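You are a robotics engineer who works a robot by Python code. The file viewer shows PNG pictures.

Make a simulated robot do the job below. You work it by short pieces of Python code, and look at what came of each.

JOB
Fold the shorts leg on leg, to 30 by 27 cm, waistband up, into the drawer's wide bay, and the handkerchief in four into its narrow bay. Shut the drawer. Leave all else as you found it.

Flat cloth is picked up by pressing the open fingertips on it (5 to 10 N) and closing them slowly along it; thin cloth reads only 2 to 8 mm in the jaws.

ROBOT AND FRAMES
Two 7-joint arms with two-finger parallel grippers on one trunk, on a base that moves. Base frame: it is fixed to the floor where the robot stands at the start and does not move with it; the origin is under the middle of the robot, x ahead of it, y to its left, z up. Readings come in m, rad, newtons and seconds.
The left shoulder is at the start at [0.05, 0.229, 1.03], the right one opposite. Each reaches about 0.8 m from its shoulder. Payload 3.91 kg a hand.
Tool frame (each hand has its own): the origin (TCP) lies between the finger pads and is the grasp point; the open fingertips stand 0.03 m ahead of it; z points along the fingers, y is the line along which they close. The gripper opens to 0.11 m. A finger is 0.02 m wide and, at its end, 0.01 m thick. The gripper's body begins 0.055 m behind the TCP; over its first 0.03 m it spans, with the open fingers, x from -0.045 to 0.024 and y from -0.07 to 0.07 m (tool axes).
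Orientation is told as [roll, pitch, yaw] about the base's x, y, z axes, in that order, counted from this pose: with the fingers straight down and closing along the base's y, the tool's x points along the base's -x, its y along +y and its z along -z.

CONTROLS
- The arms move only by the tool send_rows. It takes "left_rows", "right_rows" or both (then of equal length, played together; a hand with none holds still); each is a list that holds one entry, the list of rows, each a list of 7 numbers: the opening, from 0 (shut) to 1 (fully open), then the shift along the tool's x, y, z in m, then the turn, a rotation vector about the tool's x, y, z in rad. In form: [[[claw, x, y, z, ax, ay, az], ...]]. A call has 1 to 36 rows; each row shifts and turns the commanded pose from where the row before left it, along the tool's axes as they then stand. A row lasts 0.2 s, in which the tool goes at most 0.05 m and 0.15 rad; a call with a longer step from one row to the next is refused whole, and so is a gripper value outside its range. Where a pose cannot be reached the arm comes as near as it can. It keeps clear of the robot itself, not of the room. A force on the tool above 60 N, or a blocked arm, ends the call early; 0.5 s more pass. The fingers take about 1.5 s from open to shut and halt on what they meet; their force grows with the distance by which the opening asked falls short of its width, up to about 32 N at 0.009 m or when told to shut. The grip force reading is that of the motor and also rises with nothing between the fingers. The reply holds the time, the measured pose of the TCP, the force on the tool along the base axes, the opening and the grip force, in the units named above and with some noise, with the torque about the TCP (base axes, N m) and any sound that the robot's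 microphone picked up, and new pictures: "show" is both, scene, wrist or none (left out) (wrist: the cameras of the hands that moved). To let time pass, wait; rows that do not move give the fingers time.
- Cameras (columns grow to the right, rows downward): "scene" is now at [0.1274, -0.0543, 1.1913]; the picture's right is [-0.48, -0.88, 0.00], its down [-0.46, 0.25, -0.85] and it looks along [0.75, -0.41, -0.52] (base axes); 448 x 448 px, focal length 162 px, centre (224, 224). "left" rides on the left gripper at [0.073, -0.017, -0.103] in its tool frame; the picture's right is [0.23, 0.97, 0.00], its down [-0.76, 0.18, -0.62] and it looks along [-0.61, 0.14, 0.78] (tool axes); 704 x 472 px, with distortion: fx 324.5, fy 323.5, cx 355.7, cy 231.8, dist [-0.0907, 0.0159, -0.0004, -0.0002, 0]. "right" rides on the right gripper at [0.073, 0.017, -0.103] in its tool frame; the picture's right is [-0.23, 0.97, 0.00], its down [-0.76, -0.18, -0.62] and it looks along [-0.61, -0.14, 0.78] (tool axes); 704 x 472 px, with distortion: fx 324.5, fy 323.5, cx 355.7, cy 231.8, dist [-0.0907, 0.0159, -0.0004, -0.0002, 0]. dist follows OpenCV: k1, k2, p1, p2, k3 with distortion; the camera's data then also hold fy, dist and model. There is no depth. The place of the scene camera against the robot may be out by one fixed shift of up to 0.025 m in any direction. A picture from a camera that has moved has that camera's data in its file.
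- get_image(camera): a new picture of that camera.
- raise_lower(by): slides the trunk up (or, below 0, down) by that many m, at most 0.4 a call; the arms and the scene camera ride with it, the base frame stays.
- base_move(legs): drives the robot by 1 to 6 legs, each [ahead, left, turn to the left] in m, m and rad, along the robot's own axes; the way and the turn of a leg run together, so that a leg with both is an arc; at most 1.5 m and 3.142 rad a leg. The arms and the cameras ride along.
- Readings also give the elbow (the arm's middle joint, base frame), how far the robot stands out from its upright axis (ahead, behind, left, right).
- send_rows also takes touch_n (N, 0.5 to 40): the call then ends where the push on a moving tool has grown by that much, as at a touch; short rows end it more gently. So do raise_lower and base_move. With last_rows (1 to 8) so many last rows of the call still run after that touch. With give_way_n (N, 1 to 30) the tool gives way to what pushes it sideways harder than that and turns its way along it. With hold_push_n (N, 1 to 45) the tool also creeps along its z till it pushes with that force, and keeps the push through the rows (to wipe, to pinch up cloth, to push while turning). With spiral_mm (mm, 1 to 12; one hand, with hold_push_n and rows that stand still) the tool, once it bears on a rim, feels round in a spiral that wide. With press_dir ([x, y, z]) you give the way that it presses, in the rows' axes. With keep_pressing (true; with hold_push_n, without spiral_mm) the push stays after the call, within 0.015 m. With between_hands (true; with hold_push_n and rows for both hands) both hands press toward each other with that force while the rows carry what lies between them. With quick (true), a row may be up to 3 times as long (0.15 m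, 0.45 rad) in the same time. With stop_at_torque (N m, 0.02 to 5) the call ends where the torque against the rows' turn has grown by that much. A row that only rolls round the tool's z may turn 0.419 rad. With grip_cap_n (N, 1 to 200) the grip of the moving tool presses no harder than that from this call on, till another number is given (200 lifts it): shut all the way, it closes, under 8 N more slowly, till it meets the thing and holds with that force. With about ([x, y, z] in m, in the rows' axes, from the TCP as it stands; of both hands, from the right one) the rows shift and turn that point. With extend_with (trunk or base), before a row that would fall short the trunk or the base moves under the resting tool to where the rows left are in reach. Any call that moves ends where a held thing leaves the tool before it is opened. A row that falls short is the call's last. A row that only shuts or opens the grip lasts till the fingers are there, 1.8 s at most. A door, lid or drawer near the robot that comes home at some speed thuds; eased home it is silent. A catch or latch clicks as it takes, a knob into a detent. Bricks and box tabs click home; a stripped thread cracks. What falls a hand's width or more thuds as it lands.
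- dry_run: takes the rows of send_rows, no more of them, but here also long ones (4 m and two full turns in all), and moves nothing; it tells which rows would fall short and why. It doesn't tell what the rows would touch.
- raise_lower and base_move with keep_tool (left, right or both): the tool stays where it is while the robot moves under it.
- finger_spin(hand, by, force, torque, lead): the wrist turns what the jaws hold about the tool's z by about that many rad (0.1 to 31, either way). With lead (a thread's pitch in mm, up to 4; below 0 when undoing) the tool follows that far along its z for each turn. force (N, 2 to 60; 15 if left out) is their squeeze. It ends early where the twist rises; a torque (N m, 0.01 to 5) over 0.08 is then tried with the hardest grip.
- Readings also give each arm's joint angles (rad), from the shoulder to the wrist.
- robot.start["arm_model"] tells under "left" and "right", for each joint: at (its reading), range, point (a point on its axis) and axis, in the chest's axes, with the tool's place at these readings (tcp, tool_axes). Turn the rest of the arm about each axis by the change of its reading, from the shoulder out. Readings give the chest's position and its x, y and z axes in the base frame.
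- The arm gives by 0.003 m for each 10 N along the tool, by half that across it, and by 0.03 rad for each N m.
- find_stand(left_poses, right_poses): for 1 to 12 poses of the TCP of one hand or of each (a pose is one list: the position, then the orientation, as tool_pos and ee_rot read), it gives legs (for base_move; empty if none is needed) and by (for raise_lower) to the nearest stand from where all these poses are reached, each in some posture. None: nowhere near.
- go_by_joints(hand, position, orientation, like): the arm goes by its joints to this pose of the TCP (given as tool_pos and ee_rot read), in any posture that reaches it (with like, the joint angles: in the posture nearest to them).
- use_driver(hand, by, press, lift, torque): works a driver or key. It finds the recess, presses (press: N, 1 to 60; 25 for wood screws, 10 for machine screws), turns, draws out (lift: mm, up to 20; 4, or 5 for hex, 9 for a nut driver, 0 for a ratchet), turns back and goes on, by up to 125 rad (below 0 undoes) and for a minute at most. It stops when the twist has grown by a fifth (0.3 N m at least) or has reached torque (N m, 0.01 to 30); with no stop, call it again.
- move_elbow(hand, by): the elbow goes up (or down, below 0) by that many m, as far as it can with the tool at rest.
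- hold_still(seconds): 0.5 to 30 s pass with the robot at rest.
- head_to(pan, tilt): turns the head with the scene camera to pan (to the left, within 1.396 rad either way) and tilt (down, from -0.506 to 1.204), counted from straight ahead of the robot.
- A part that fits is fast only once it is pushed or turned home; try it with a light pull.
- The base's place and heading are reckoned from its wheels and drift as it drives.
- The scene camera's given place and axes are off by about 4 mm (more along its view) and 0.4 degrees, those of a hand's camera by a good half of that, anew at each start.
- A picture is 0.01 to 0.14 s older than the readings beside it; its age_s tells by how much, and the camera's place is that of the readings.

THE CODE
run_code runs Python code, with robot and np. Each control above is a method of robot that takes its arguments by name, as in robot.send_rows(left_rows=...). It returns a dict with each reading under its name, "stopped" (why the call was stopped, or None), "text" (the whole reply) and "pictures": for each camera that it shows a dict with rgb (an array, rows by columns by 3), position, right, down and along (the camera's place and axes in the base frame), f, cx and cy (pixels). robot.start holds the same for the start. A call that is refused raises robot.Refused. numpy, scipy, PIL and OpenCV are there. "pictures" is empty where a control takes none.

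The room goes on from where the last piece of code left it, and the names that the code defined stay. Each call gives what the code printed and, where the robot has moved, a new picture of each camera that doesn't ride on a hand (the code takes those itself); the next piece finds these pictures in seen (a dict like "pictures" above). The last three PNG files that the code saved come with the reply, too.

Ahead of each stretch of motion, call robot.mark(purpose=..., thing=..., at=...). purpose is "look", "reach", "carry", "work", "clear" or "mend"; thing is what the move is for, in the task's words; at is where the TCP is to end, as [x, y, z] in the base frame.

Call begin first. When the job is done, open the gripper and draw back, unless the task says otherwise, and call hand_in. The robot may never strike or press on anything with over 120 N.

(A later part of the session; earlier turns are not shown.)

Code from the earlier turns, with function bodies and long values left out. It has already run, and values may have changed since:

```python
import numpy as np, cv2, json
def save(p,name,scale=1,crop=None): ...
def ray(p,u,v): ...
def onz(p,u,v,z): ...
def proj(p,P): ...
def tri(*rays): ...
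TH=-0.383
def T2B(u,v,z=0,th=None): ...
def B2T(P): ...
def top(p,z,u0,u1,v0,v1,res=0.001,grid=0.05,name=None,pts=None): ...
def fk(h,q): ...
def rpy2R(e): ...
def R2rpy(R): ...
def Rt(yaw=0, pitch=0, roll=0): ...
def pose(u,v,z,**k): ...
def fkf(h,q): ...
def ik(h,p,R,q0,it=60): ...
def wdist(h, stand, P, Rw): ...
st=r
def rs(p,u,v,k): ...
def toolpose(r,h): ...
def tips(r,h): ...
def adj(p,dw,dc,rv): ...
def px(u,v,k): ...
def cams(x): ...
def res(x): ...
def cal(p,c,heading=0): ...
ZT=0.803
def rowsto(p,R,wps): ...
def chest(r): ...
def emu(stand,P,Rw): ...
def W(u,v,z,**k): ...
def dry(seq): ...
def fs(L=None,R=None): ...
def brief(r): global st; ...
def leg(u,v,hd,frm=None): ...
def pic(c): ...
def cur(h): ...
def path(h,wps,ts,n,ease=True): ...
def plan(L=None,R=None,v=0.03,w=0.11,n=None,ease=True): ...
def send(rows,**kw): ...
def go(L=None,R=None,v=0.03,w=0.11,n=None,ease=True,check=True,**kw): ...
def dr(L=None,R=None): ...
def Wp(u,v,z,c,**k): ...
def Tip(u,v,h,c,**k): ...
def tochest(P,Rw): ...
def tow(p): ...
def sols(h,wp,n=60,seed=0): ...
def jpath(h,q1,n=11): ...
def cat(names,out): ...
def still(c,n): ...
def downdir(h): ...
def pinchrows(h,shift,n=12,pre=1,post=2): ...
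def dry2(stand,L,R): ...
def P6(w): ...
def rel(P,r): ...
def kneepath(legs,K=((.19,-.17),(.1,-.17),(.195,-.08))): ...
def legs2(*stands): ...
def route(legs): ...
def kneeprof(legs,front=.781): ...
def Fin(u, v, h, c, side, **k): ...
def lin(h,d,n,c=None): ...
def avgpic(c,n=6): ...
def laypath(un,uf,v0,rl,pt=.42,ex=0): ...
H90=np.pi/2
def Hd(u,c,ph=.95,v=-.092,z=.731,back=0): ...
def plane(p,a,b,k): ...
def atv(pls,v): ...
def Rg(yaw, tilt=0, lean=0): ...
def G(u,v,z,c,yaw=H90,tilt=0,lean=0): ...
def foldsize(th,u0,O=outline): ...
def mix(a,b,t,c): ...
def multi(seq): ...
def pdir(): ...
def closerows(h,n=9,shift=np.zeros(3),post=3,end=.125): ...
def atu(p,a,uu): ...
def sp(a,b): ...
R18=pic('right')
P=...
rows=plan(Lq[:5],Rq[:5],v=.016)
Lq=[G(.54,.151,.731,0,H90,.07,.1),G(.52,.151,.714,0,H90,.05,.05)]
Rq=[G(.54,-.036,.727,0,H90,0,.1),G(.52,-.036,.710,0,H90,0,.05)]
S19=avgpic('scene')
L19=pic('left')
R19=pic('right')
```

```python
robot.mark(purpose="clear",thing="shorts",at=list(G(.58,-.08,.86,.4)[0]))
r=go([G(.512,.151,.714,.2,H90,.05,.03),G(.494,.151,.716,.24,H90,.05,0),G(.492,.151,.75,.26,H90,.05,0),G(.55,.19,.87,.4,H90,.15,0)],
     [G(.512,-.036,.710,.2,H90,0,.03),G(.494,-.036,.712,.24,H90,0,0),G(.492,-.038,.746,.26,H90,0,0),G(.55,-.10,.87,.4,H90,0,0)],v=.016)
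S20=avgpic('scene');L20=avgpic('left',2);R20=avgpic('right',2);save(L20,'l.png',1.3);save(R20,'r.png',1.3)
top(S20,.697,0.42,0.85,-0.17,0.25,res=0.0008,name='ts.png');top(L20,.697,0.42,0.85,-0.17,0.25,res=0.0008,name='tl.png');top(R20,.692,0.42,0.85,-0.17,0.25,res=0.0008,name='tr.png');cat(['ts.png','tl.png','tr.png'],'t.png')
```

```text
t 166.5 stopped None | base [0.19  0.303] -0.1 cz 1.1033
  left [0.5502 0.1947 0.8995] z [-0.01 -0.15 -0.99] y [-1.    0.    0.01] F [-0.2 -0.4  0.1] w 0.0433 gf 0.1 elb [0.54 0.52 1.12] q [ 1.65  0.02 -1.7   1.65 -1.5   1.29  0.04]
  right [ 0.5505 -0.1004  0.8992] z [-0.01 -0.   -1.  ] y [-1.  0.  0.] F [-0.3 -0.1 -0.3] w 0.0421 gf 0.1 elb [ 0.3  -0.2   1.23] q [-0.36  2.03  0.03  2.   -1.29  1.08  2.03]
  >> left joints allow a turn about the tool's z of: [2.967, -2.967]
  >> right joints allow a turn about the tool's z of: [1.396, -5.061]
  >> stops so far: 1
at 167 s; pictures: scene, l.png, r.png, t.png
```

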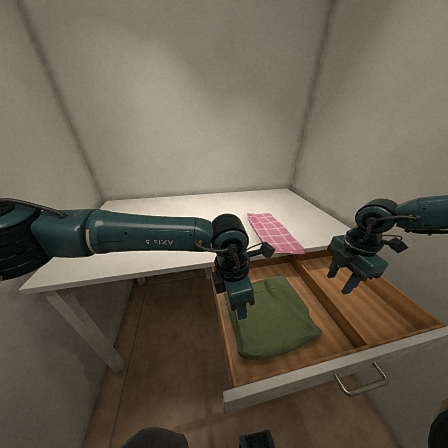

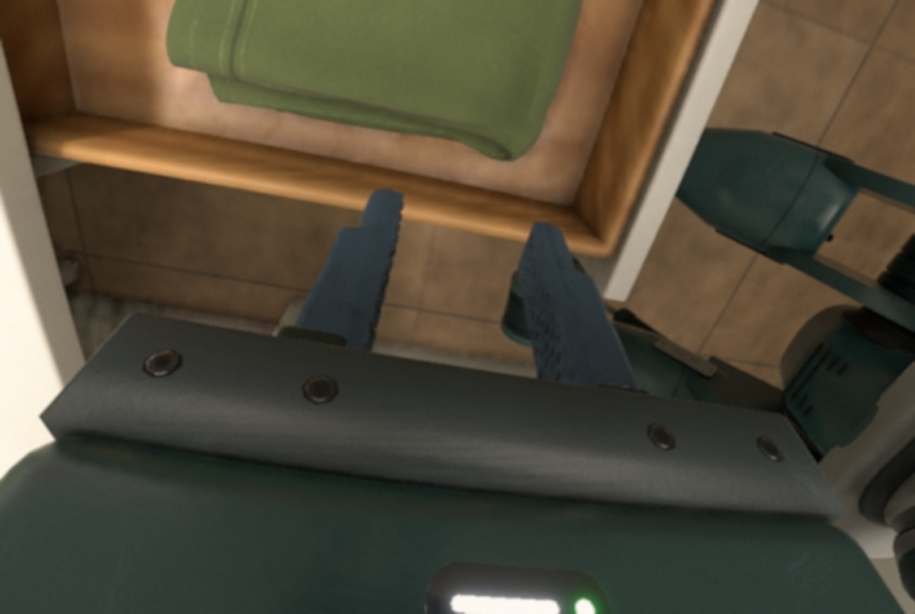

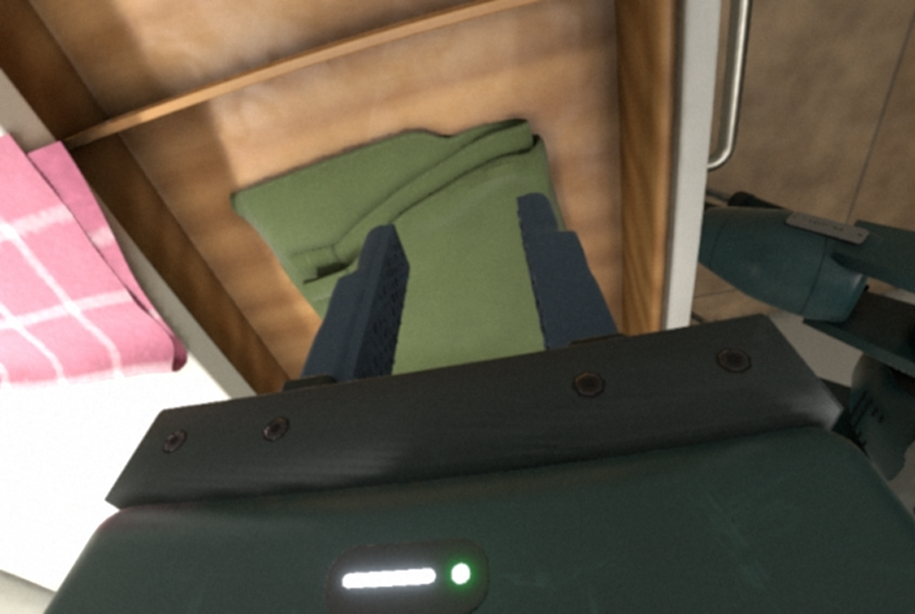

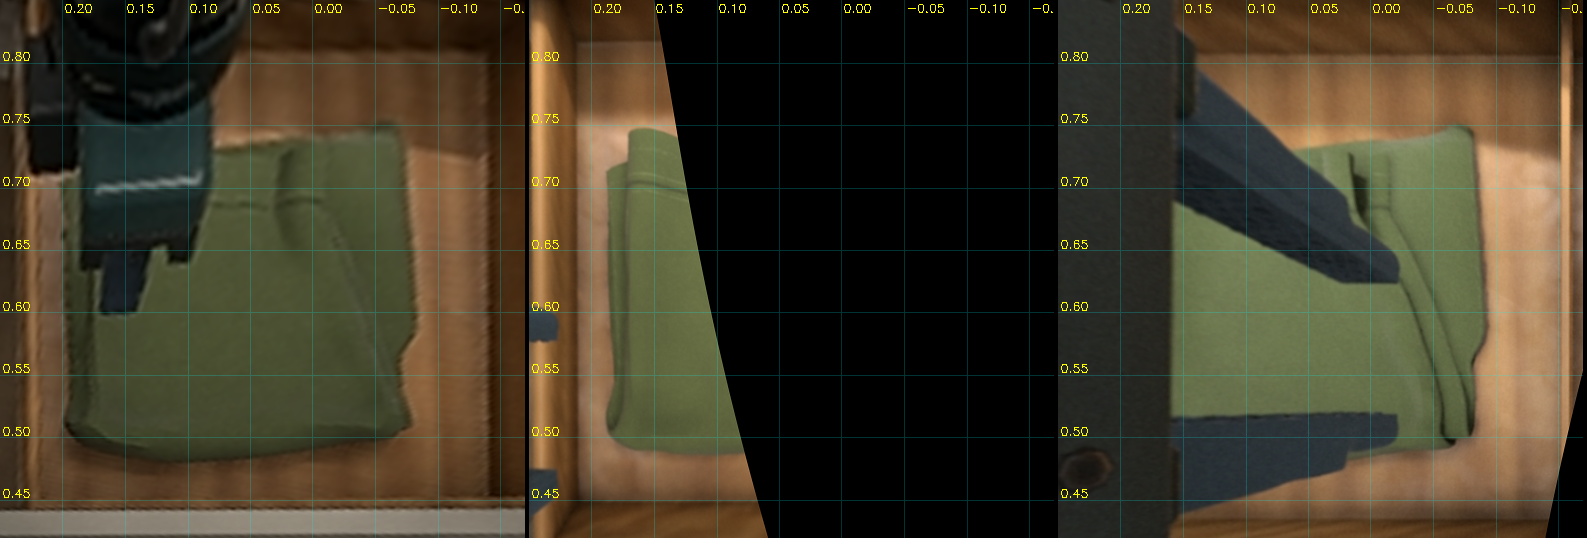

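```python
save(S20,'a.png',9,(215,255,345,375))
for uu in(.80,.83,.86,.89,.92,.936):
    print(uu,fs([P6(G(uu,-.025,ZT,0,H90,.4))],[P6(G(uu,-.14,ZT,0,H90,-.3))]))
t=L20['rgb'];save((255*(t/255)**.6).astype('u1'),'l.png',3,(350,0,704,472));t=R18['rgb'];save((255*(t/255)**.6).astype('u1'),'r.png',4,(450,0,704,300))
```

```text
0.8 ([0.189, -0.072], -0.1, -0.1)
0.83 None
0.86 None
0.89 None
0.92 None
0.936 None
at 167 s; pictures: scene, a.png, l.png, r.png
```

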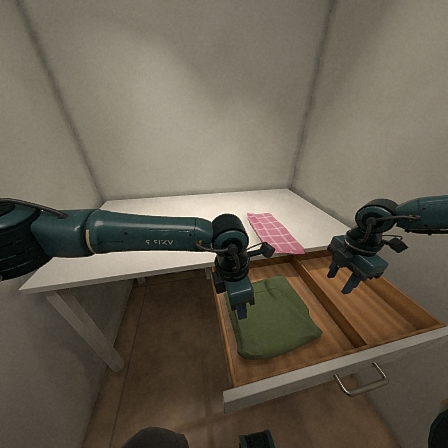

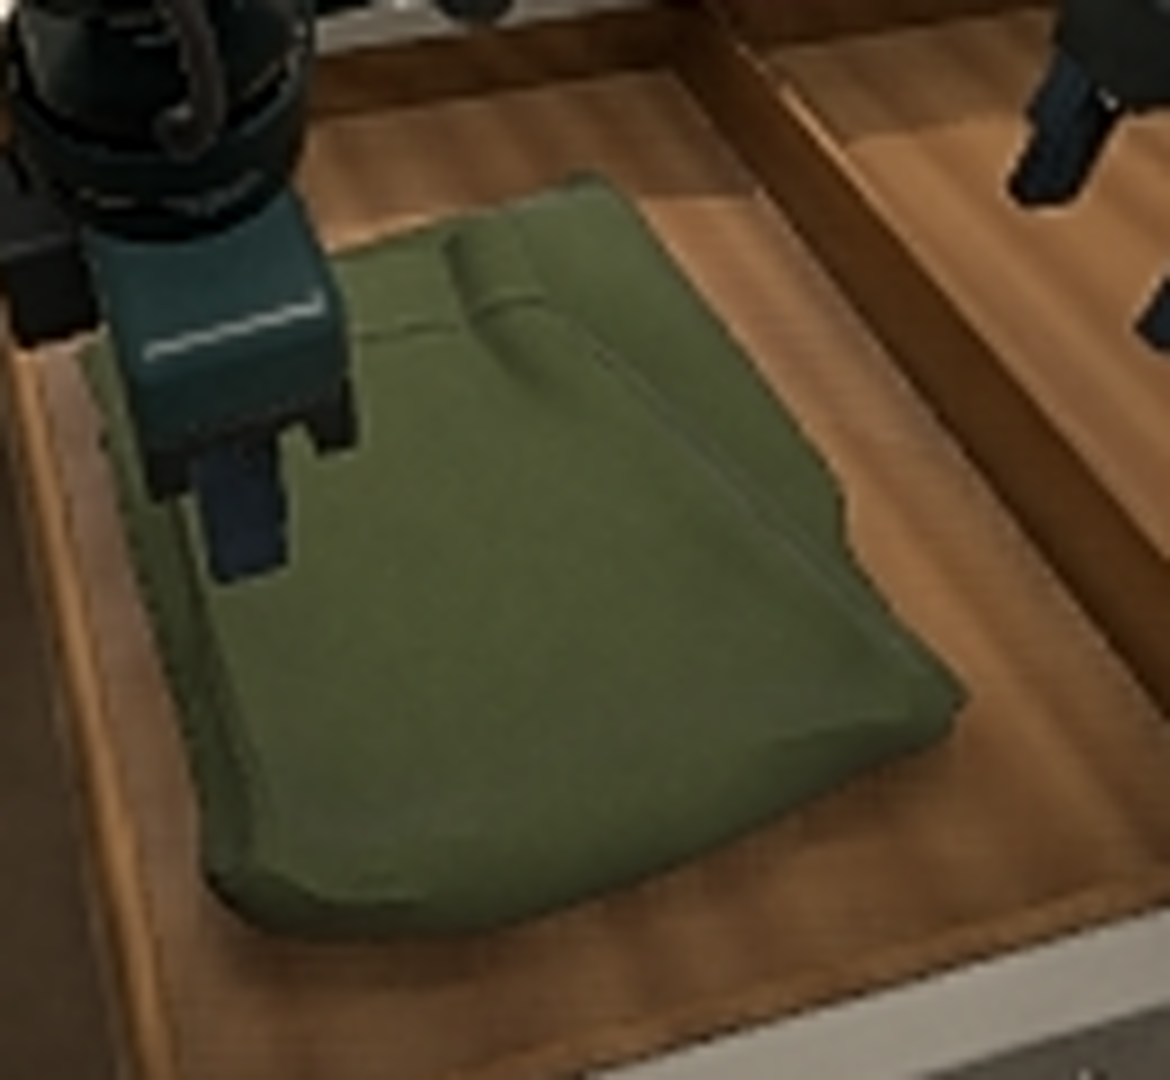

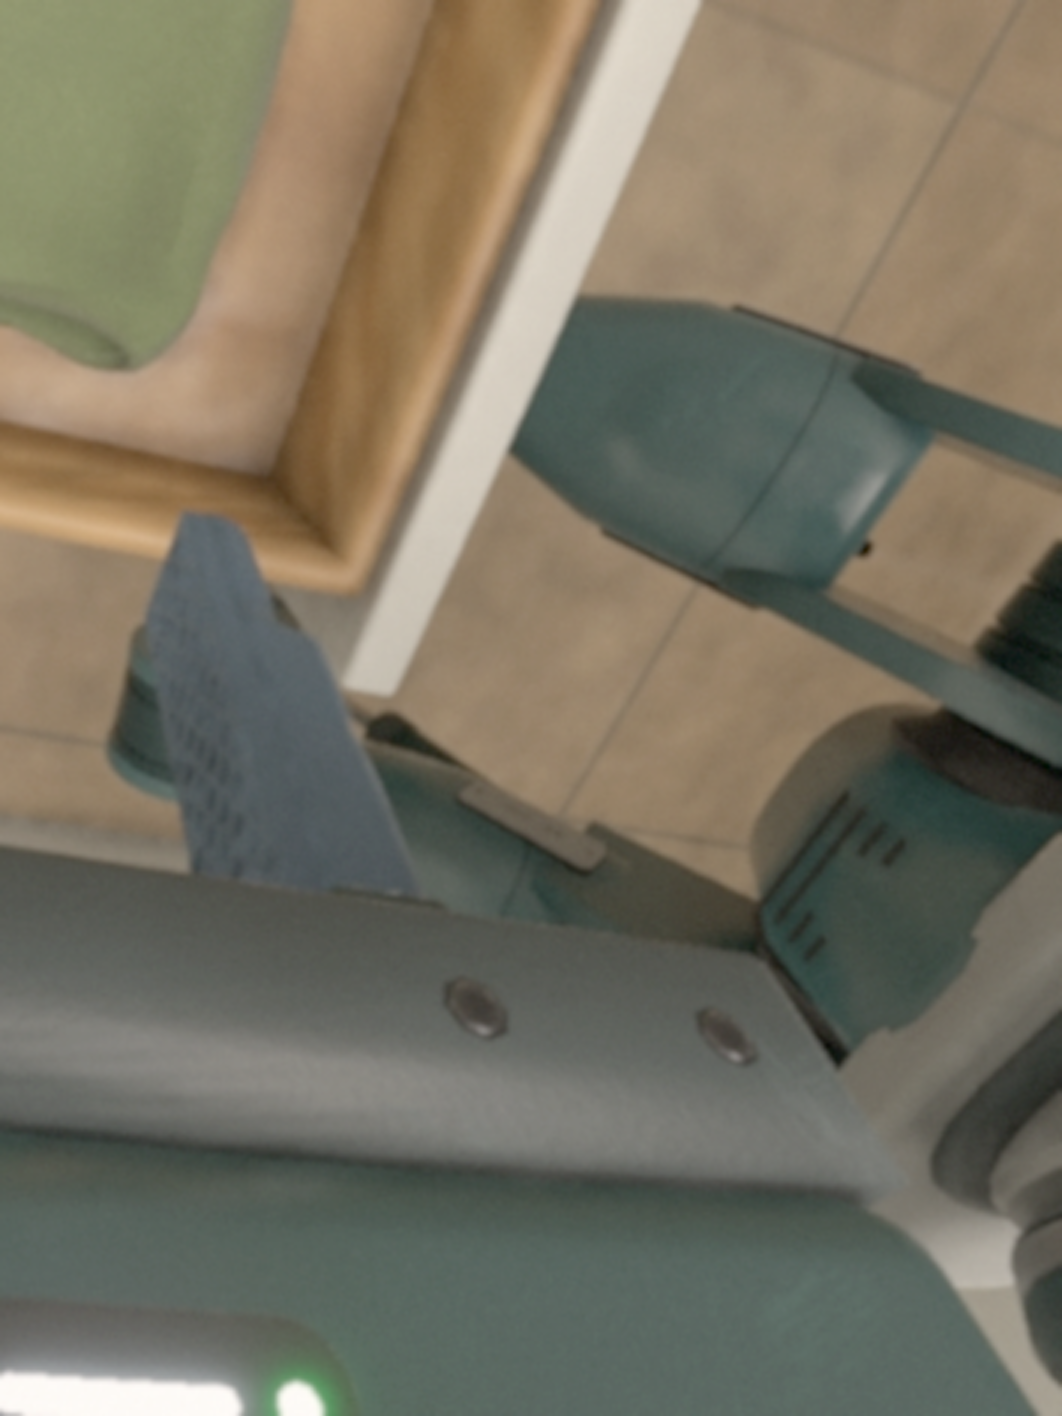

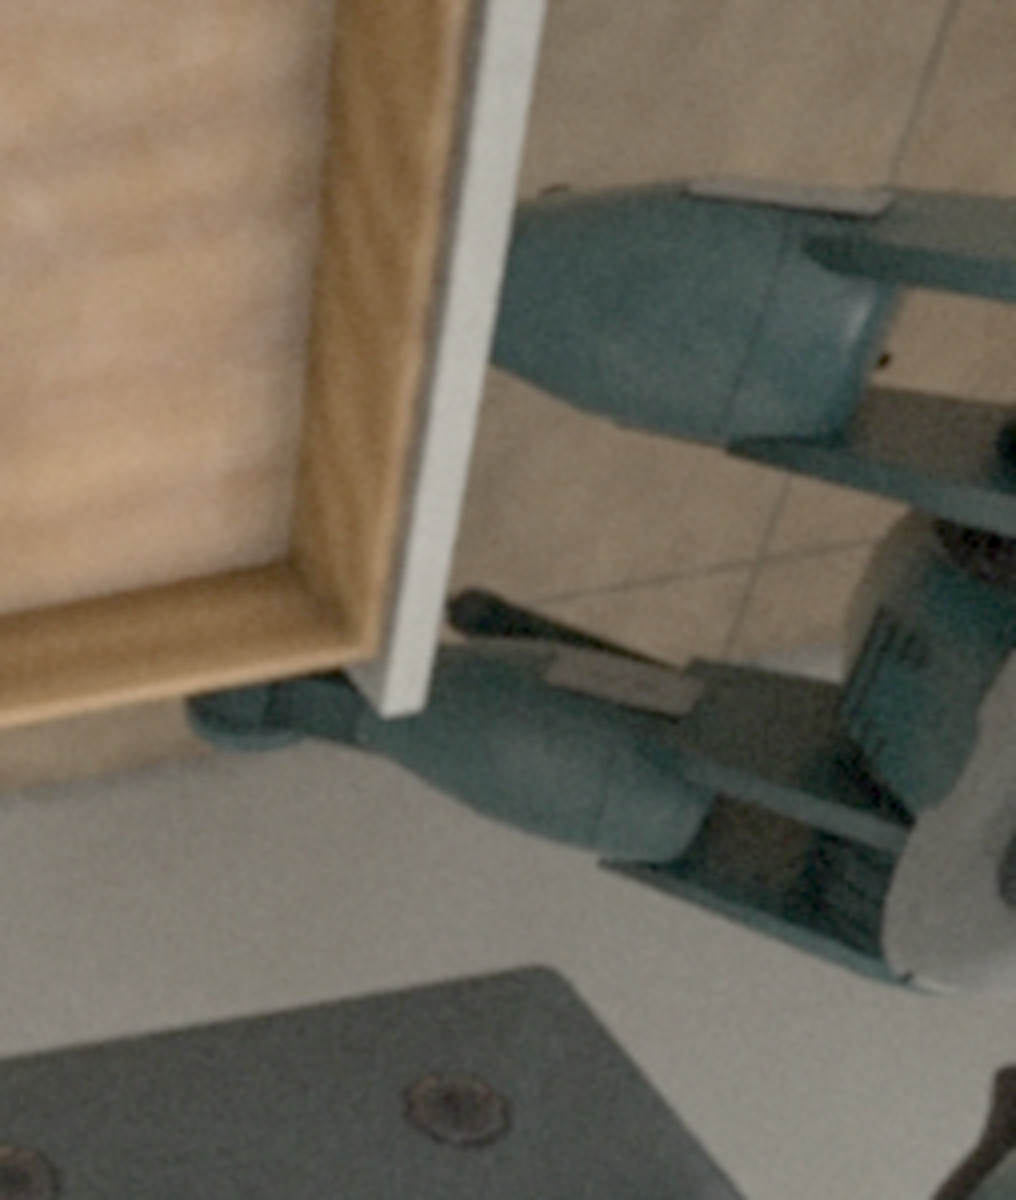

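```python
def l_(a,b): return ray(L20,350+a/3-.33,b/3-.33)
def r_(a,b): return ray(R18,450+a/4-.375,b/4-.375)
for nm,a,b in(('knob',(865,548),(885,358)),('cover top outer',(933,428),(897,288)),('cover top inner',(832,585),(845,432)),('strut front outer',(855,378),(805,245)),('strut front inner',(725,578),(730,450)),('vent top',(848,793),(885,608)),('vent bottom',(778,915),(850,735)),('plate',(738,308),(690,190)),('L plate',(462,795),(547,680)),('L knee',(112,745),(190,715))):
    X_,e=tri(l_(*a),r_(*b));print(nm,rel(X_,st).round(3),np.round(e,3))
```

```text
knob [-0.044 -0.112  0.646] [0.008 0.008]
cover top outer [ 0.007 -0.168  0.691] [0.01 0.01]
cover top inner [-0.004 -0.098  0.68 ] [0.01 0.01]
strut front outer [ 0.022 -0.177  0.657] [0.007 0.007]
strut front inner [ 0.033 -0.087  0.662] [0.008 0.008]
vent top [-0.024 -0.025  0.722] [0.007 0.007]
vent bottom [-0.019  0.034  0.736] [0.009 0.009]
plate [ 0.045 -0.19   0.606] [0.008 0.008]
L plate [0.059 0.071 0.611] [0.008 0.008]
L knee [0.231 0.123 0.523] [0.005 0.005]
at 167 s; pictures: none, as the robot has not moved
```

```python
def s_(a,b): return ray(S20,215+a/9-.44,255+b/9-.44)
for nm,a,c,b in(('notch',(843,492),R20,(420,130)),('hem outer',(602,180),R20,(236,194)),('fold right',(968,692),R20,(527,121)),('hem inner',(80,352),L20,(217,100)),('fold left',(207,878),L20,(505,160)),('divider back foot',(678,68),R20,(127,137))):
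    X_,e=tri(s_(*a),rs(c,*b,1.3));print(nm,B2T(X_),np.round(e,3))
for z in(.69,.70):
  o=np.array([B2T(onz(S20,215+a/9-.44,255+b/9-.44,z))[:2] for a,b in((80,352),(140,580),(205,875),(260,932),(400,940),(560,905),(950,738),(968,692),(843,492),(602,180),(580,175))])
  print(z,cv2.minAreaRect(o.astype('f4')),np.ptp(o,axis=0))
```

```text
notch [ 0.5835 -0.0882  0.6889] [0.004 0.004]
hem outer [ 0.7536 -0.0755  0.6802] [0.004 0.004]
fold right [ 0.5058 -0.0791  0.7   ] [0.004 0.004]
hem inner [0.7339 0.1946 0.6549] [0. 0.]
fold left [0.5108 0.1929 0.6912] [0.005 0.005]
divider back foot [ 0.807  -0.1457  0.6907] [0.004 0.004]
0.69 ((0.6155798435211182, 0.06161019951105118), (0.2562420070171356, 0.2896924316883087), 5.617337703704834) [0.2722 0.286 ]
0.7 ((0.6103422045707703, 0.06544589251279831), (0.251708984375, 0.28456756472587585), 5.617335796356201) [0.2674 0.281 ]
at 167 s; pictures: none, as the robot has not moved
```

```python
Rw=[G(.44,-.125,.835,.15,H90,0,0),G(.385,-.13,.80,0,H90,0,.05),G(.387,-.13,.755,0,H90,0,.05)]
Rp=G(.52,-.13,.755,0,H90,0,.05)
print(dr(None,Rw+[Rp,G(.505,-.13,.76,0,H90,0,.05),G(.52,-.12,.9,.3)]))
rows=plan(None,Rw,v=.025);t=robot.dry_run(**rows)['text'];print(t)
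if 'every row' in t:
    robot.mark(purpose="reach",thing="drawer front",at=list(Rw[-1][0]))
    send(rows)
    robot.mark(purpose="work",thing="push the drawer part way in",at=list(Rp[0]))
    go(None,[Rp],v=.013)
    S21=avgpic('scene');save(S21,'a.png',5,(170,200,420,430))
```

```text
every row is in reach
every row is in reach
t 169.0 stopped None | base [0.19  0.303] -0.1 cz 1.1033
  left [0.55   0.1946 0.8993] z [-0.   -0.15 -0.99] y [-1. -0.  0.] F [-0.2 -0.4 -0.1] w 0.0433 gf 0.0 elb [0.55 0.52 1.12] q [ 1.65  0.02 -1.7   1.65 -1.5   1.29  0.05]
  right [ 0.3852 -0.1291  0.7848] z [ 0.05  0.   -1.  ] y [-1.   -0.   -0.05] F [-0.2  0.  -0.1] w 0.0 gf 24.4 elb [ 0.23 -0.21  1.22] q [ 0.14  2.02 -1.07  2.32 -1.92  0.57  2.22]
  >> right joints allow a turn about the tool's z of: [0.873, -6.283]
  >> stops so far: 1
t 171.6 stopped None | base [0.19  0.303] -0.1 cz 1.1027
  left [0.5498 0.1946 0.8994] z [-0.   -0.15 -0.99] y [-1. -0.  0.] F [-0.2 -0.4  0. ] w 0.0433 gf 0.0 elb [0.55 0.52 1.12] q [ 1.65  0.02 -1.7   1.65 -1.5   1.29  0.05]
  right [ 0.517  -0.1299  0.7846] z [ 0.05  0.   -1.  ] y [-1.    0.01 -0.05] F [-3.1  2.  -2.1] w 0.0 gf 25.1 elb [ 0.25 -0.23  1.1 ] q [ 0.16  1.58 -0.6   1.99 -1.78  1.12  2.04]
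  >> right joints allow a turn about the tool's z of: [0.873, -4.887]
  >> stops so far: 1
at 172 s; pictures: scene, a.png
```

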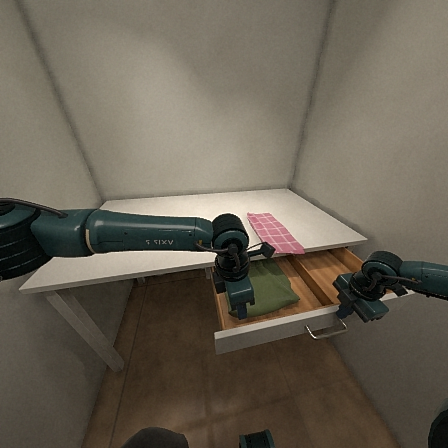

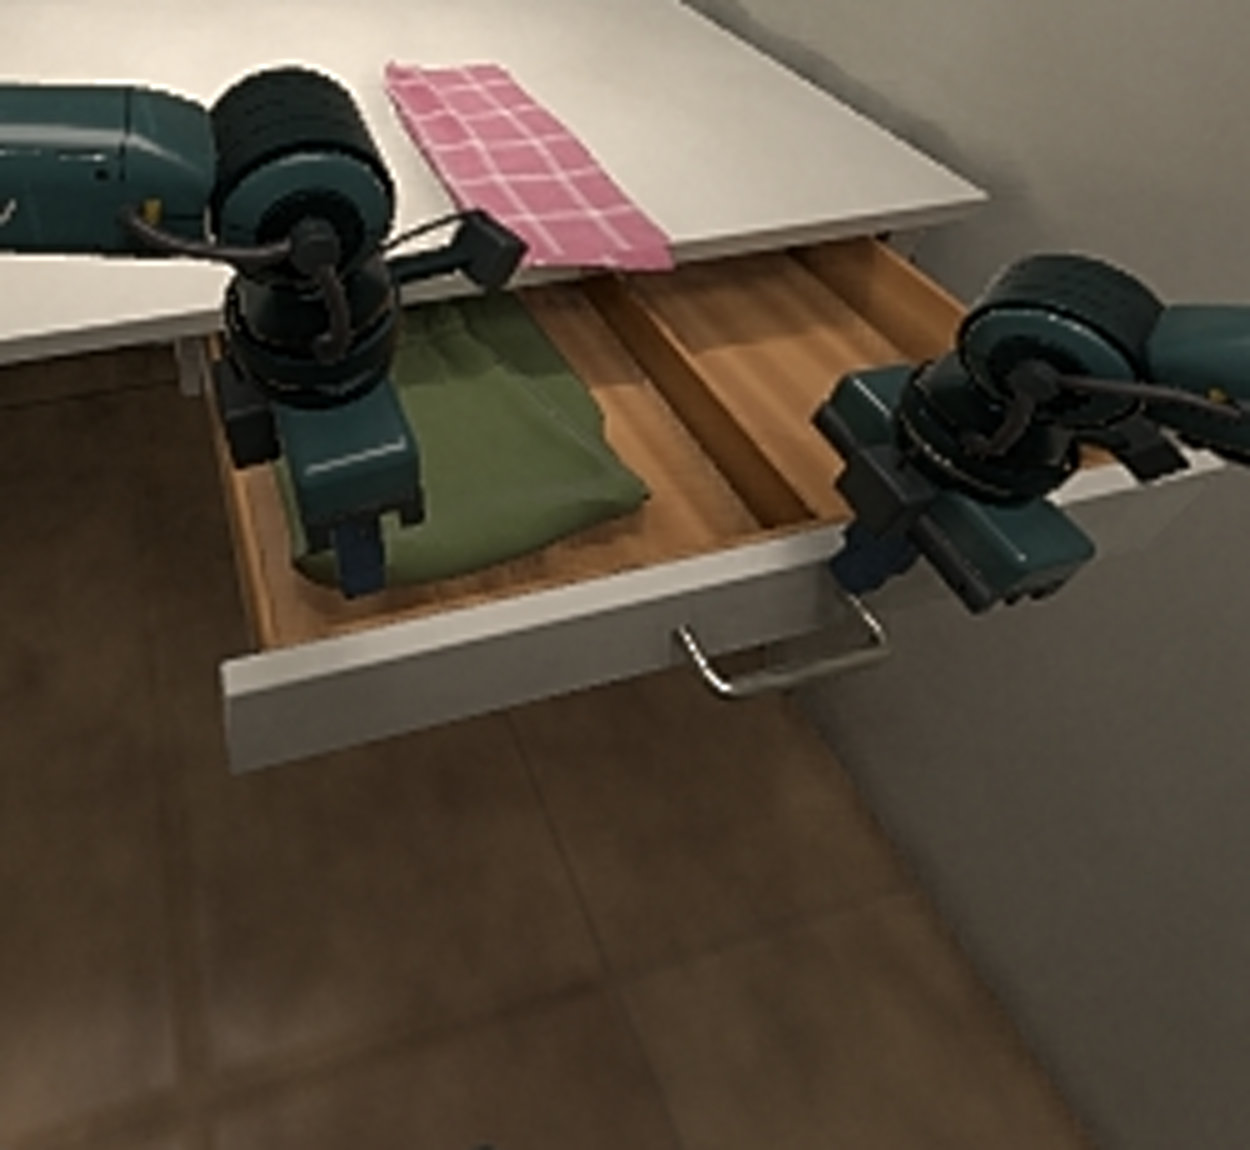

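```python
print('panel',B2T(onz(S21,170+223/5-.4,200+695/5-.4,.773)))
print(fs([P6(G(.936,-.025,ZT,0,H90,.4))],[P6(G(.936,-.14,ZT,0,H90,-.3))]))
hi=list(map(float,T2B(.42,.15,1.82)))+[0.,-2.9,TH]
for zz in (1.75,1.82,1.88):
    hi[2]=zz
    print(zz,fs([P6(G(.92,-.025,ZT+.1,0,H90,.4)),hi],[P6(G(.92,-.14,ZT+.1,0,H90,-.3))]))
cz=st['chest position'][2]
SD=(.325,-.05,0,cz)
Lh=emu(SD,*G(.925,-.027,ZT+.09,0,H90,.35)[:2])+(.45,);Rh=emu(SD,*G(.925,-.14,ZT+.09,0,H90,-.25)[:2])+(.45,)
print(B2T(Lh[0]),B2T(Rh[0]))
Rw=[G(.508,-.125,.785,0,H90,0,.05),G(.58,-.05,.81,.2,H90,-.05,.1),G(.68,.12,.85,.4,H90,-.15,.05),Rh]
Lw=[G(.57,.22,.875,.4,H90,.17),G(.65,.29,.885,.42,H90,.25),G(.74,.325,.89,.45,H90,.33),Lh]
rows=plan(Lw,Rw);print(robot.dry_run(**rows)['text'])
```

```text
panel [0.5259 0.2612 0.773 ]
([0.339, -0.072], -0.1, -0.1)
1.75 ([0.339, 0.003], -0.1, -0.1)
1.82 None
1.88 None
[0.7852 0.3382 0.9212] [0.785  0.2075 0.9221]
every row is in reach
at 172 s; pictures: scene
```

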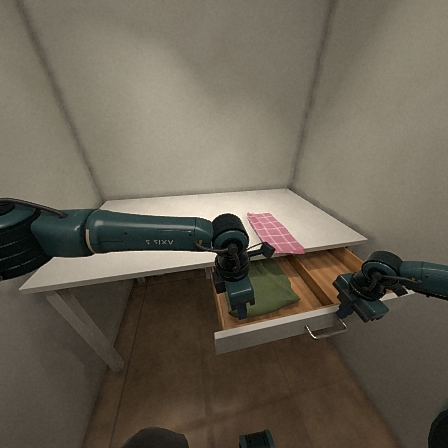

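```python
SD=(.325,-.05,0,cz-.1)
Lh=emu(SD,*G(.925,-.027,ZT+.09,0,H90,.35)[:2])+(.45,);Rh=emu(SD,*G(.925,-.14,ZT+.09,0,H90,-.25)[:2])+(.45,)
Rw=[G(.508,-.125,.785,0,H90,0,.05),G(.58,-.05,.82,.2,H90,-.05,.1),G(.68,.12,.90,.4,H90,-.15,.05),Rh]
Lw=[G(.57,.22,.88,.4,H90,.17),G(.65,.29,.915,.42,H90,.25),G(.74,.325,.96,.45,H90,.33),Lh]
rows=plan(Lw,Rw);t=robot.dry_run(**rows)['text'];print(t)
if 'every row' in t:
    robot.mark(purpose="reach",thing="handkerchief, both ends of the cross fold",at=list(G(.936,-.14,ZT,0,H90,-.25)[0]))
    send(rows)
    brief(robot.raise_lower(by=-.1))
    print(st['stands out'])
```

```text
every row is in reach
t 175.7 stopped None | base [0.19  0.303] -0.1 cz 1.1027
  left [0.7839 0.3379 1.0218] z [-0.   -0.34 -0.94] y [-1.  0. -0.] F [-0.   0.1 -0.2] w 0.0495 gf 0.1 elb [0.54 0.57 1.15] q [ 1.72  0.18 -1.51  0.84 -1.25  1.52 -0.89]
  right [0.7844 0.2092 1.0224] z [ 0.    0.24 -0.97] y [-1. -0. -0.] F [0. 0. 0.] w 0.0503 gf 0.1 elb [0.54 0.02 1.1 ] q [ 1.54  0.24 -1.06  0.92 -1.71  1.8   2.23]
  >> left joints allow a turn about the tool's z of: [2.094, -4.014]
  >> right joints allow a turn about the tool's z of: [0.698, -5.236]
  >> stops so far: 1
t 177.6 stopped None | base [0.19  0.303] -0.1 cz 1.0046
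  left [0.7844 0.3383 0.9219] z [ 0.   -0.34 -0.94] y [-1.  0. -0.] F [-0.3  0.5 -0.1] w 0.0495 gf 0.0 elb [0.54 0.57 1.05] q [ 1.72  0.18 -1.5   0.85 -1.25  1.51 -0.89]
  right [0.7837 0.2089 0.9236] z [ 0.    0.24 -0.97] y [-1. -0. -0.] F [ 0.   0.  -0.2] w 0.0503 gf 0.0 elb [0.54 0.02 1.  ] q [ 1.53  0.24 -1.05  0.92 -1.72  1.8   2.23]
  >> stops so far: 1
[0.66, 0.3, 0.33, 0.36]
at 178 s; pictures: scene
```

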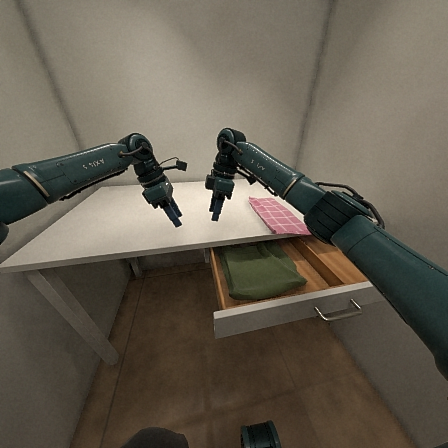

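```python
brief(robot.base_move(legs=legs2((.322,-.05,0))))
S22=avgpic('scene');L22=avgpic('left',2);R22=avgpic('right',2)
top(S22,ZT+.002,0.7,1.18,-0.26,0.08,res=0.0007,name='ts.png');top(L22,ZT+.003,0.7,1.18,-0.26,0.08,res=0.0007,name='tl.png');top(R22,ZT-.003,0.7,1.18,-0.26,0.08,res=0.0007,name='tr.png');cat(['ts.png','tl.png','tr.png'],'t.png')
save(L22,'l.png',1.2);save(R22,'r.png',1.2)
```

```text
t 181.1 stopped None | base [ 0.315 -0.042] 0.1 cz 1.0046
  left [ 0.9148 -0.0107  0.9216] z [ 0.   -0.34 -0.94] y [-1.  0. -0.] F [-0.2 -0.2 -0.2] w 0.0495 gf 0.1 elb [0.67 0.22 1.05] q [ 1.72  0.18 -1.5   0.85 -1.25  1.51 -0.89]
  right [ 0.9141 -0.1402  0.9223] z [ 0.    0.24 -0.97] y [-1. -0. -0.] F [-0.2 -0.3 -0.3] w 0.0503 gf 0.2 elb [ 0.67 -0.33  1.  ] q [ 1.53  0.24 -1.05  0.92 -1.72  1.8   2.23]
  >> stops so far: 1
at 181 s; pictures: scene, t.png, l.png, r.png
```

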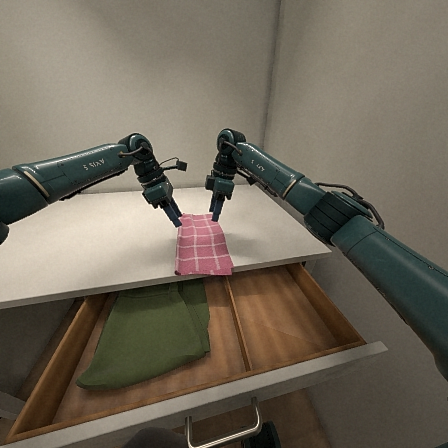

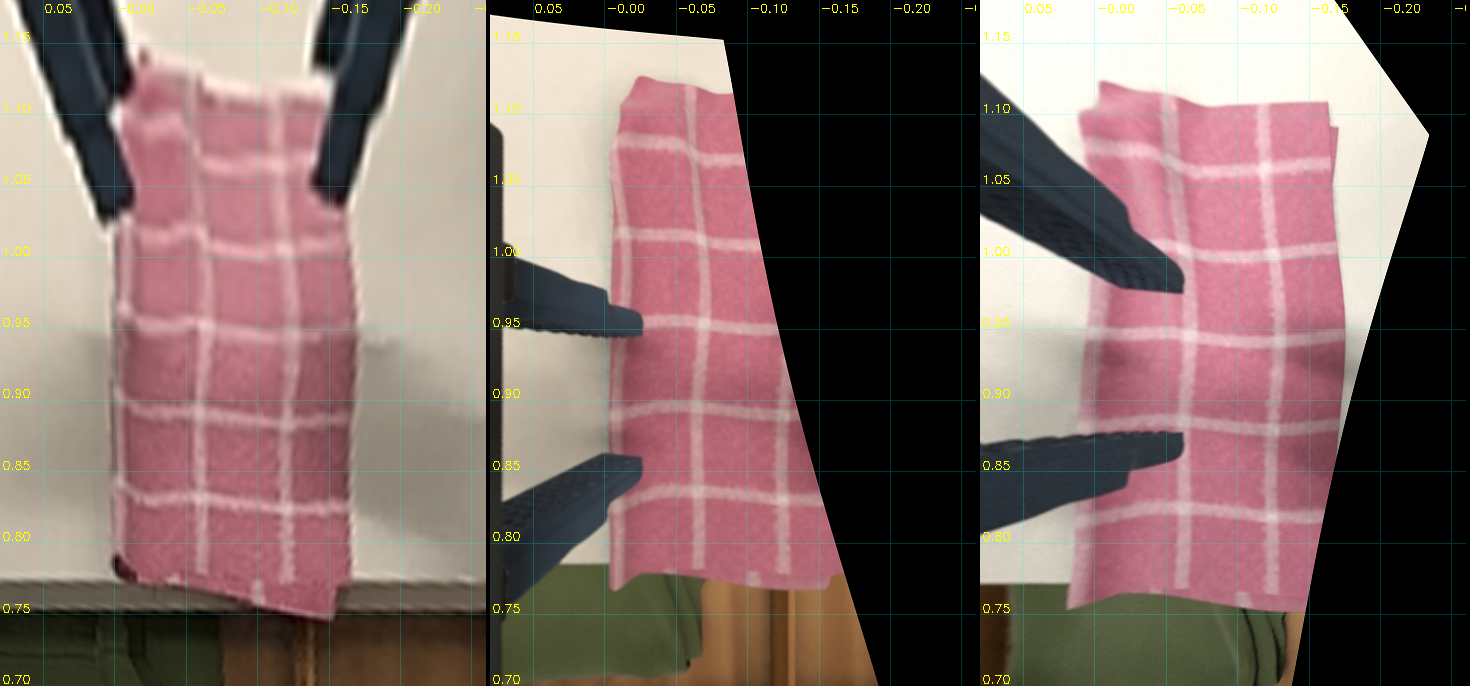

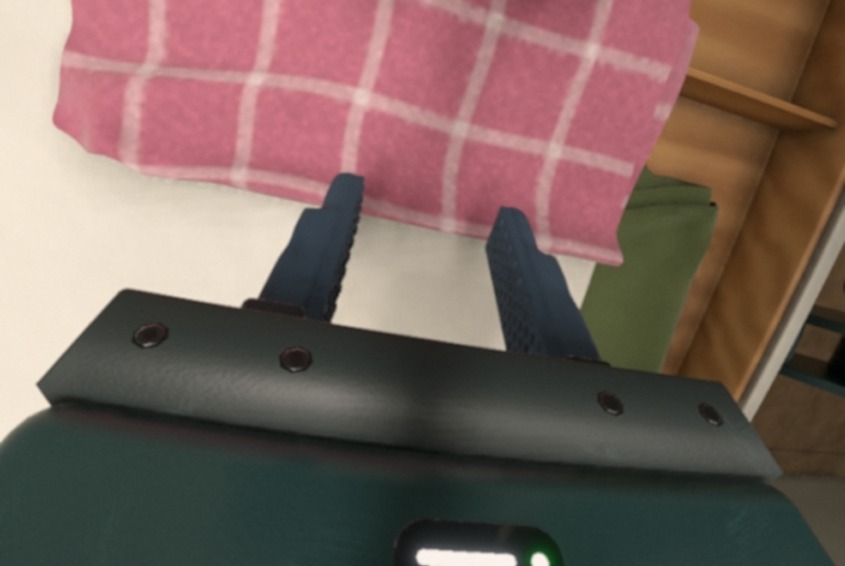

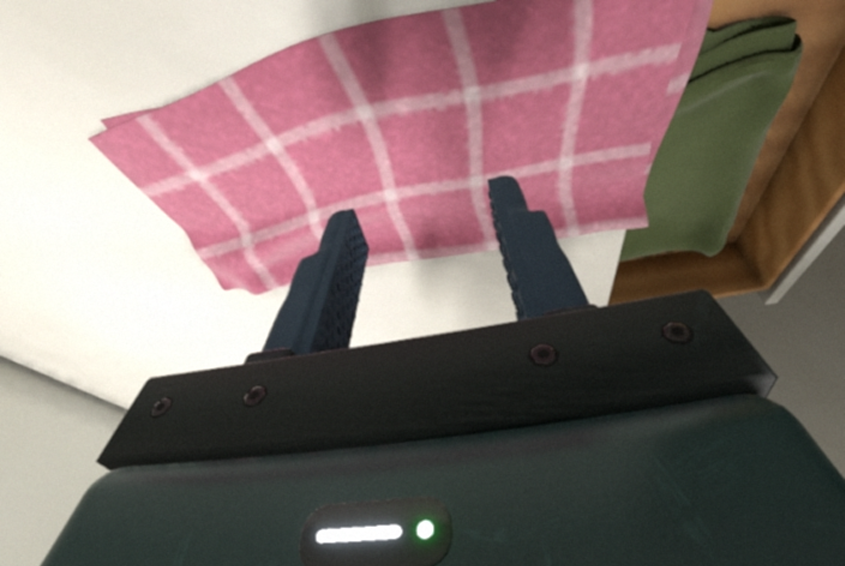

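```python
Y2=H90-np.radians(2)
r=go([G(.941,-.03,ZT+.035,.55,Y2,.33),G(.943,-.03,ZT+.008,.55,Y2,.33)],[G(.933,-.139,ZT+.03,.55,Y2,-.22),G(.934,-.139,ZT+.003,.55,Y2,-.22)],v=.015)
r=send({'left_rows':still(.55,7),'right_rows':still(.55,7)},hold_push_n=8,press_dir=pdir())
save(pic('left'),'l.png',1.2);save(pic('right'),'r.png',1.2)
```

```text
t 183.0 stopped None | base [ 0.314 -0.042] 0.1 cz 1.0046
  left [ 0.9431 -0.0196  0.8395] z [-0.01 -0.32 -0.95] y [-1.    0.03 -0.  ] F [-0.4 -0.1  0.3] w 0.0612 gf 0.1 elb [0.68 0.18 1.01] q [ 1.59  0.03 -1.54  0.55 -1.3   1.45 -1.09]
  right [ 0.9331 -0.1444  0.8348] z [ 0.01  0.22 -0.98] y [-1.    0.04 -0.  ] F [-0.4  0.   0. ] w 0.0612 gf 0.1 elb [ 0.67 -0.32  0.97] q [ 1.42  0.22 -1.11  0.84 -1.79  1.65  2.17]
  >> left joints allow a turn about the tool's z of: [1.92, -4.189]
  >> right joints allow a turn about the tool's z of: [0.873, -5.061]
  >> stops so far: 1
t 185.0 stopped None | base [ 0.314 -0.042] 0.1 cz 1.005
  left [ 0.9426 -0.0225  0.833 ] z [-0.01 -0.32 -0.95] y [-1.    0.03 -0.  ] F [-1.6  0.7  6.7] w 0.0605 gf 0.0 elb [0.68 0.17 1.01] q [ 1.58  0.02 -1.54  0.55 -1.3   1.43 -1.1 ]
  right [ 0.9325 -0.1414  0.8289] z [ 0.    0.22 -0.98] y [-1.    0.03  0.  ] F [-0.4 -0.9  7.7] w 0.0581 gf 0.3 elb [ 0.67 -0.32  0.96] q [ 1.41  0.21 -1.12  0.82 -1.79  1.65  2.17]
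  >> left joints allow a turn about the tool's z of: [1.92, -4.189]
  >> right joints allow a turn about the tool's z of: [0.873, -5.061]
  >> stops so far: 1
at 185 s; pictures: scene, l.png, r.png
```

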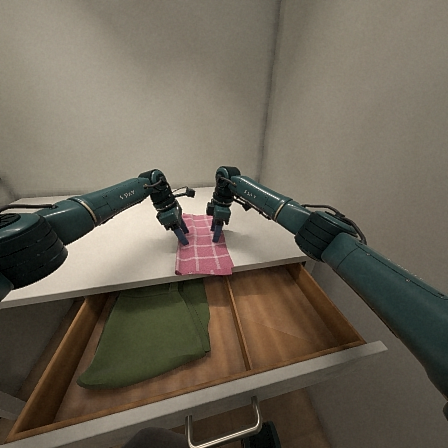

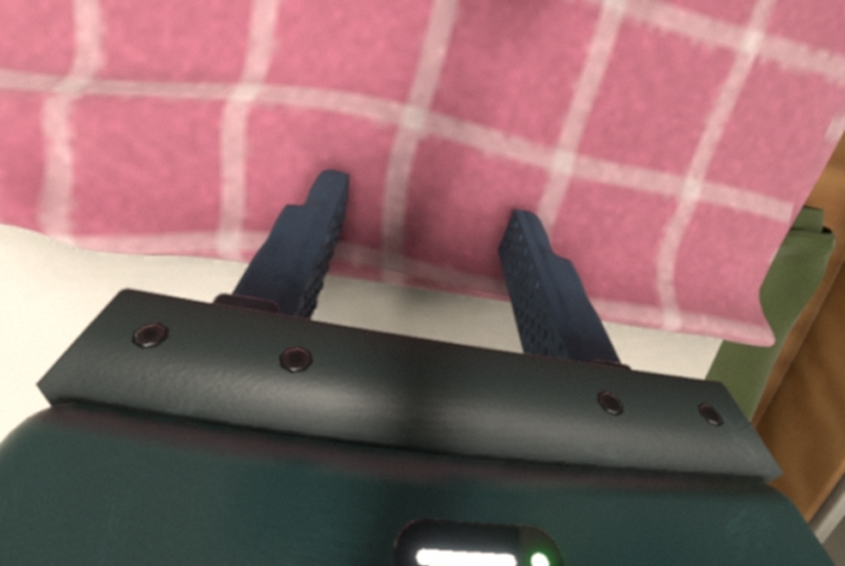

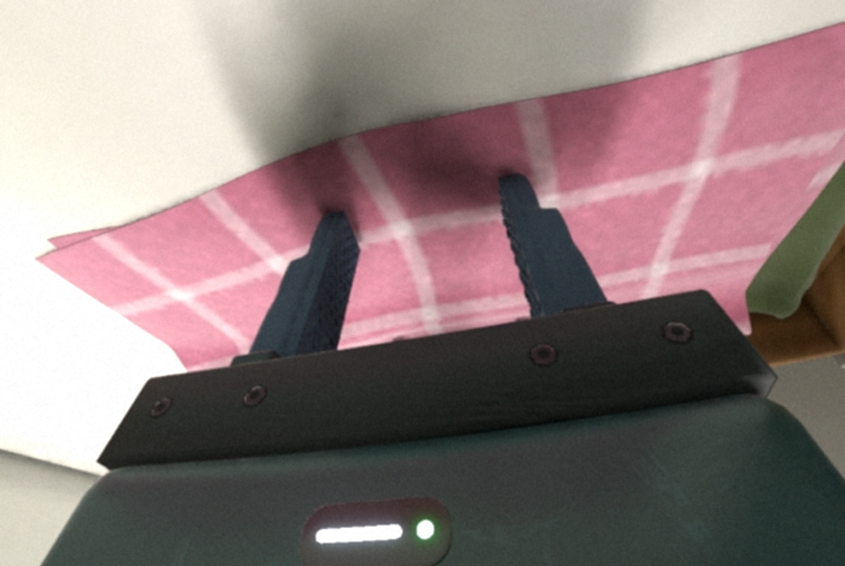

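```python
robot.mark(purpose="work",thing="handkerchief, pinch the cross fold",at=st['right_tool_pos'])
r=send({'left_rows':closerows('left',11,shift=T2B(.002,0),end=.13),'right_rows':closerows('right',11,end=.13)},hold_push_n=8,press_dir=pdir())
def tip(h):
    p,R=cur(h);return B2T(p+.03*R[:,2])
tl,tr=tip('left'),tip('right');print(tl,tr)
robot.mark(purpose="carry",thing="handkerchief, lifted by the cross fold",at=list(G(.92,tr[1],ZT+.19,0)[0]))
r=go([G(tl[0]-.003,tl[1],tl[2]+.06,0,Y2,.33)],[G(tr[0]-.002,tr[1],tr[2]+.06,0,Y2,-.22)],v=.012)
save(pic('left'),'l.png',1.2);save(pic('right'),'r.png',1.2);save(avgpic('scene'),'a.png',8,(140,170,280,300))
```

```text
t 195.0 stopped None | base [ 0.314 -0.042] 0.1 cz 1.0049
  left [ 0.9447 -0.0235  0.8331] z [-0.   -0.33 -0.95] y [-1.    0.04 -0.01] F [-0.   0.1  8.3] w 0.0031 gf 14.7 elb [0.68 0.17 1.01] q [ 1.58  0.   -1.54  0.52 -1.3   1.43 -1.12]
  right [ 0.9337 -0.1408  0.8288] z [ 0.01  0.22 -0.98] y [-1.    0.04 -0.01] F [0.6 0.4 7. ] w 0.0066 gf 4.2 elb [ 0.67 -0.32  0.96] q [ 1.41  0.22 -1.12  0.83 -1.79  1.63  2.17]
  >> left joints allow a turn about the tool's z of: [1.92, -4.189]
  >> right joints allow a turn about the tool's z of: [0.873, -5.061]
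  >> stops so far: 1
[ 0.9446 -0.0334  0.8047] [ 0.9341 -0.1342  0.7995]
t 197.4 stopped None | base [ 0.314 -0.042] 0.1 cz 1.0047
  left [ 0.9433 -0.024   0.8871] z [-0.02 -0.33 -0.95] y [-1.    0.04  0.01] F [0. 0. 0.] w 0.0023 gf 13.8 elb [0.67 0.16 1.04] q [ 1.66 -0.03 -1.52  0.44 -1.28  1.54 -1.12]
  right [ 0.9316 -0.1403  0.8835] z [ 0.    0.22 -0.98] y [-1.    0.04  0.  ] F [-0.1  0.4 -0.2] w 0.0023 gf 32.4 elb [ 0.67 -0.31  0.99] q [ 1.51  0.2  -1.1   0.8  -1.76  1.73  2.19]
  >> left joints allow a turn about the tool's z of: [1.92, -4.014]
  >> right joints allow a turn about the tool's z of: [0.873, -5.061]
  >> stops so far: 1
at 198 s; pictures: scene, l.png, r.png, a.png
```

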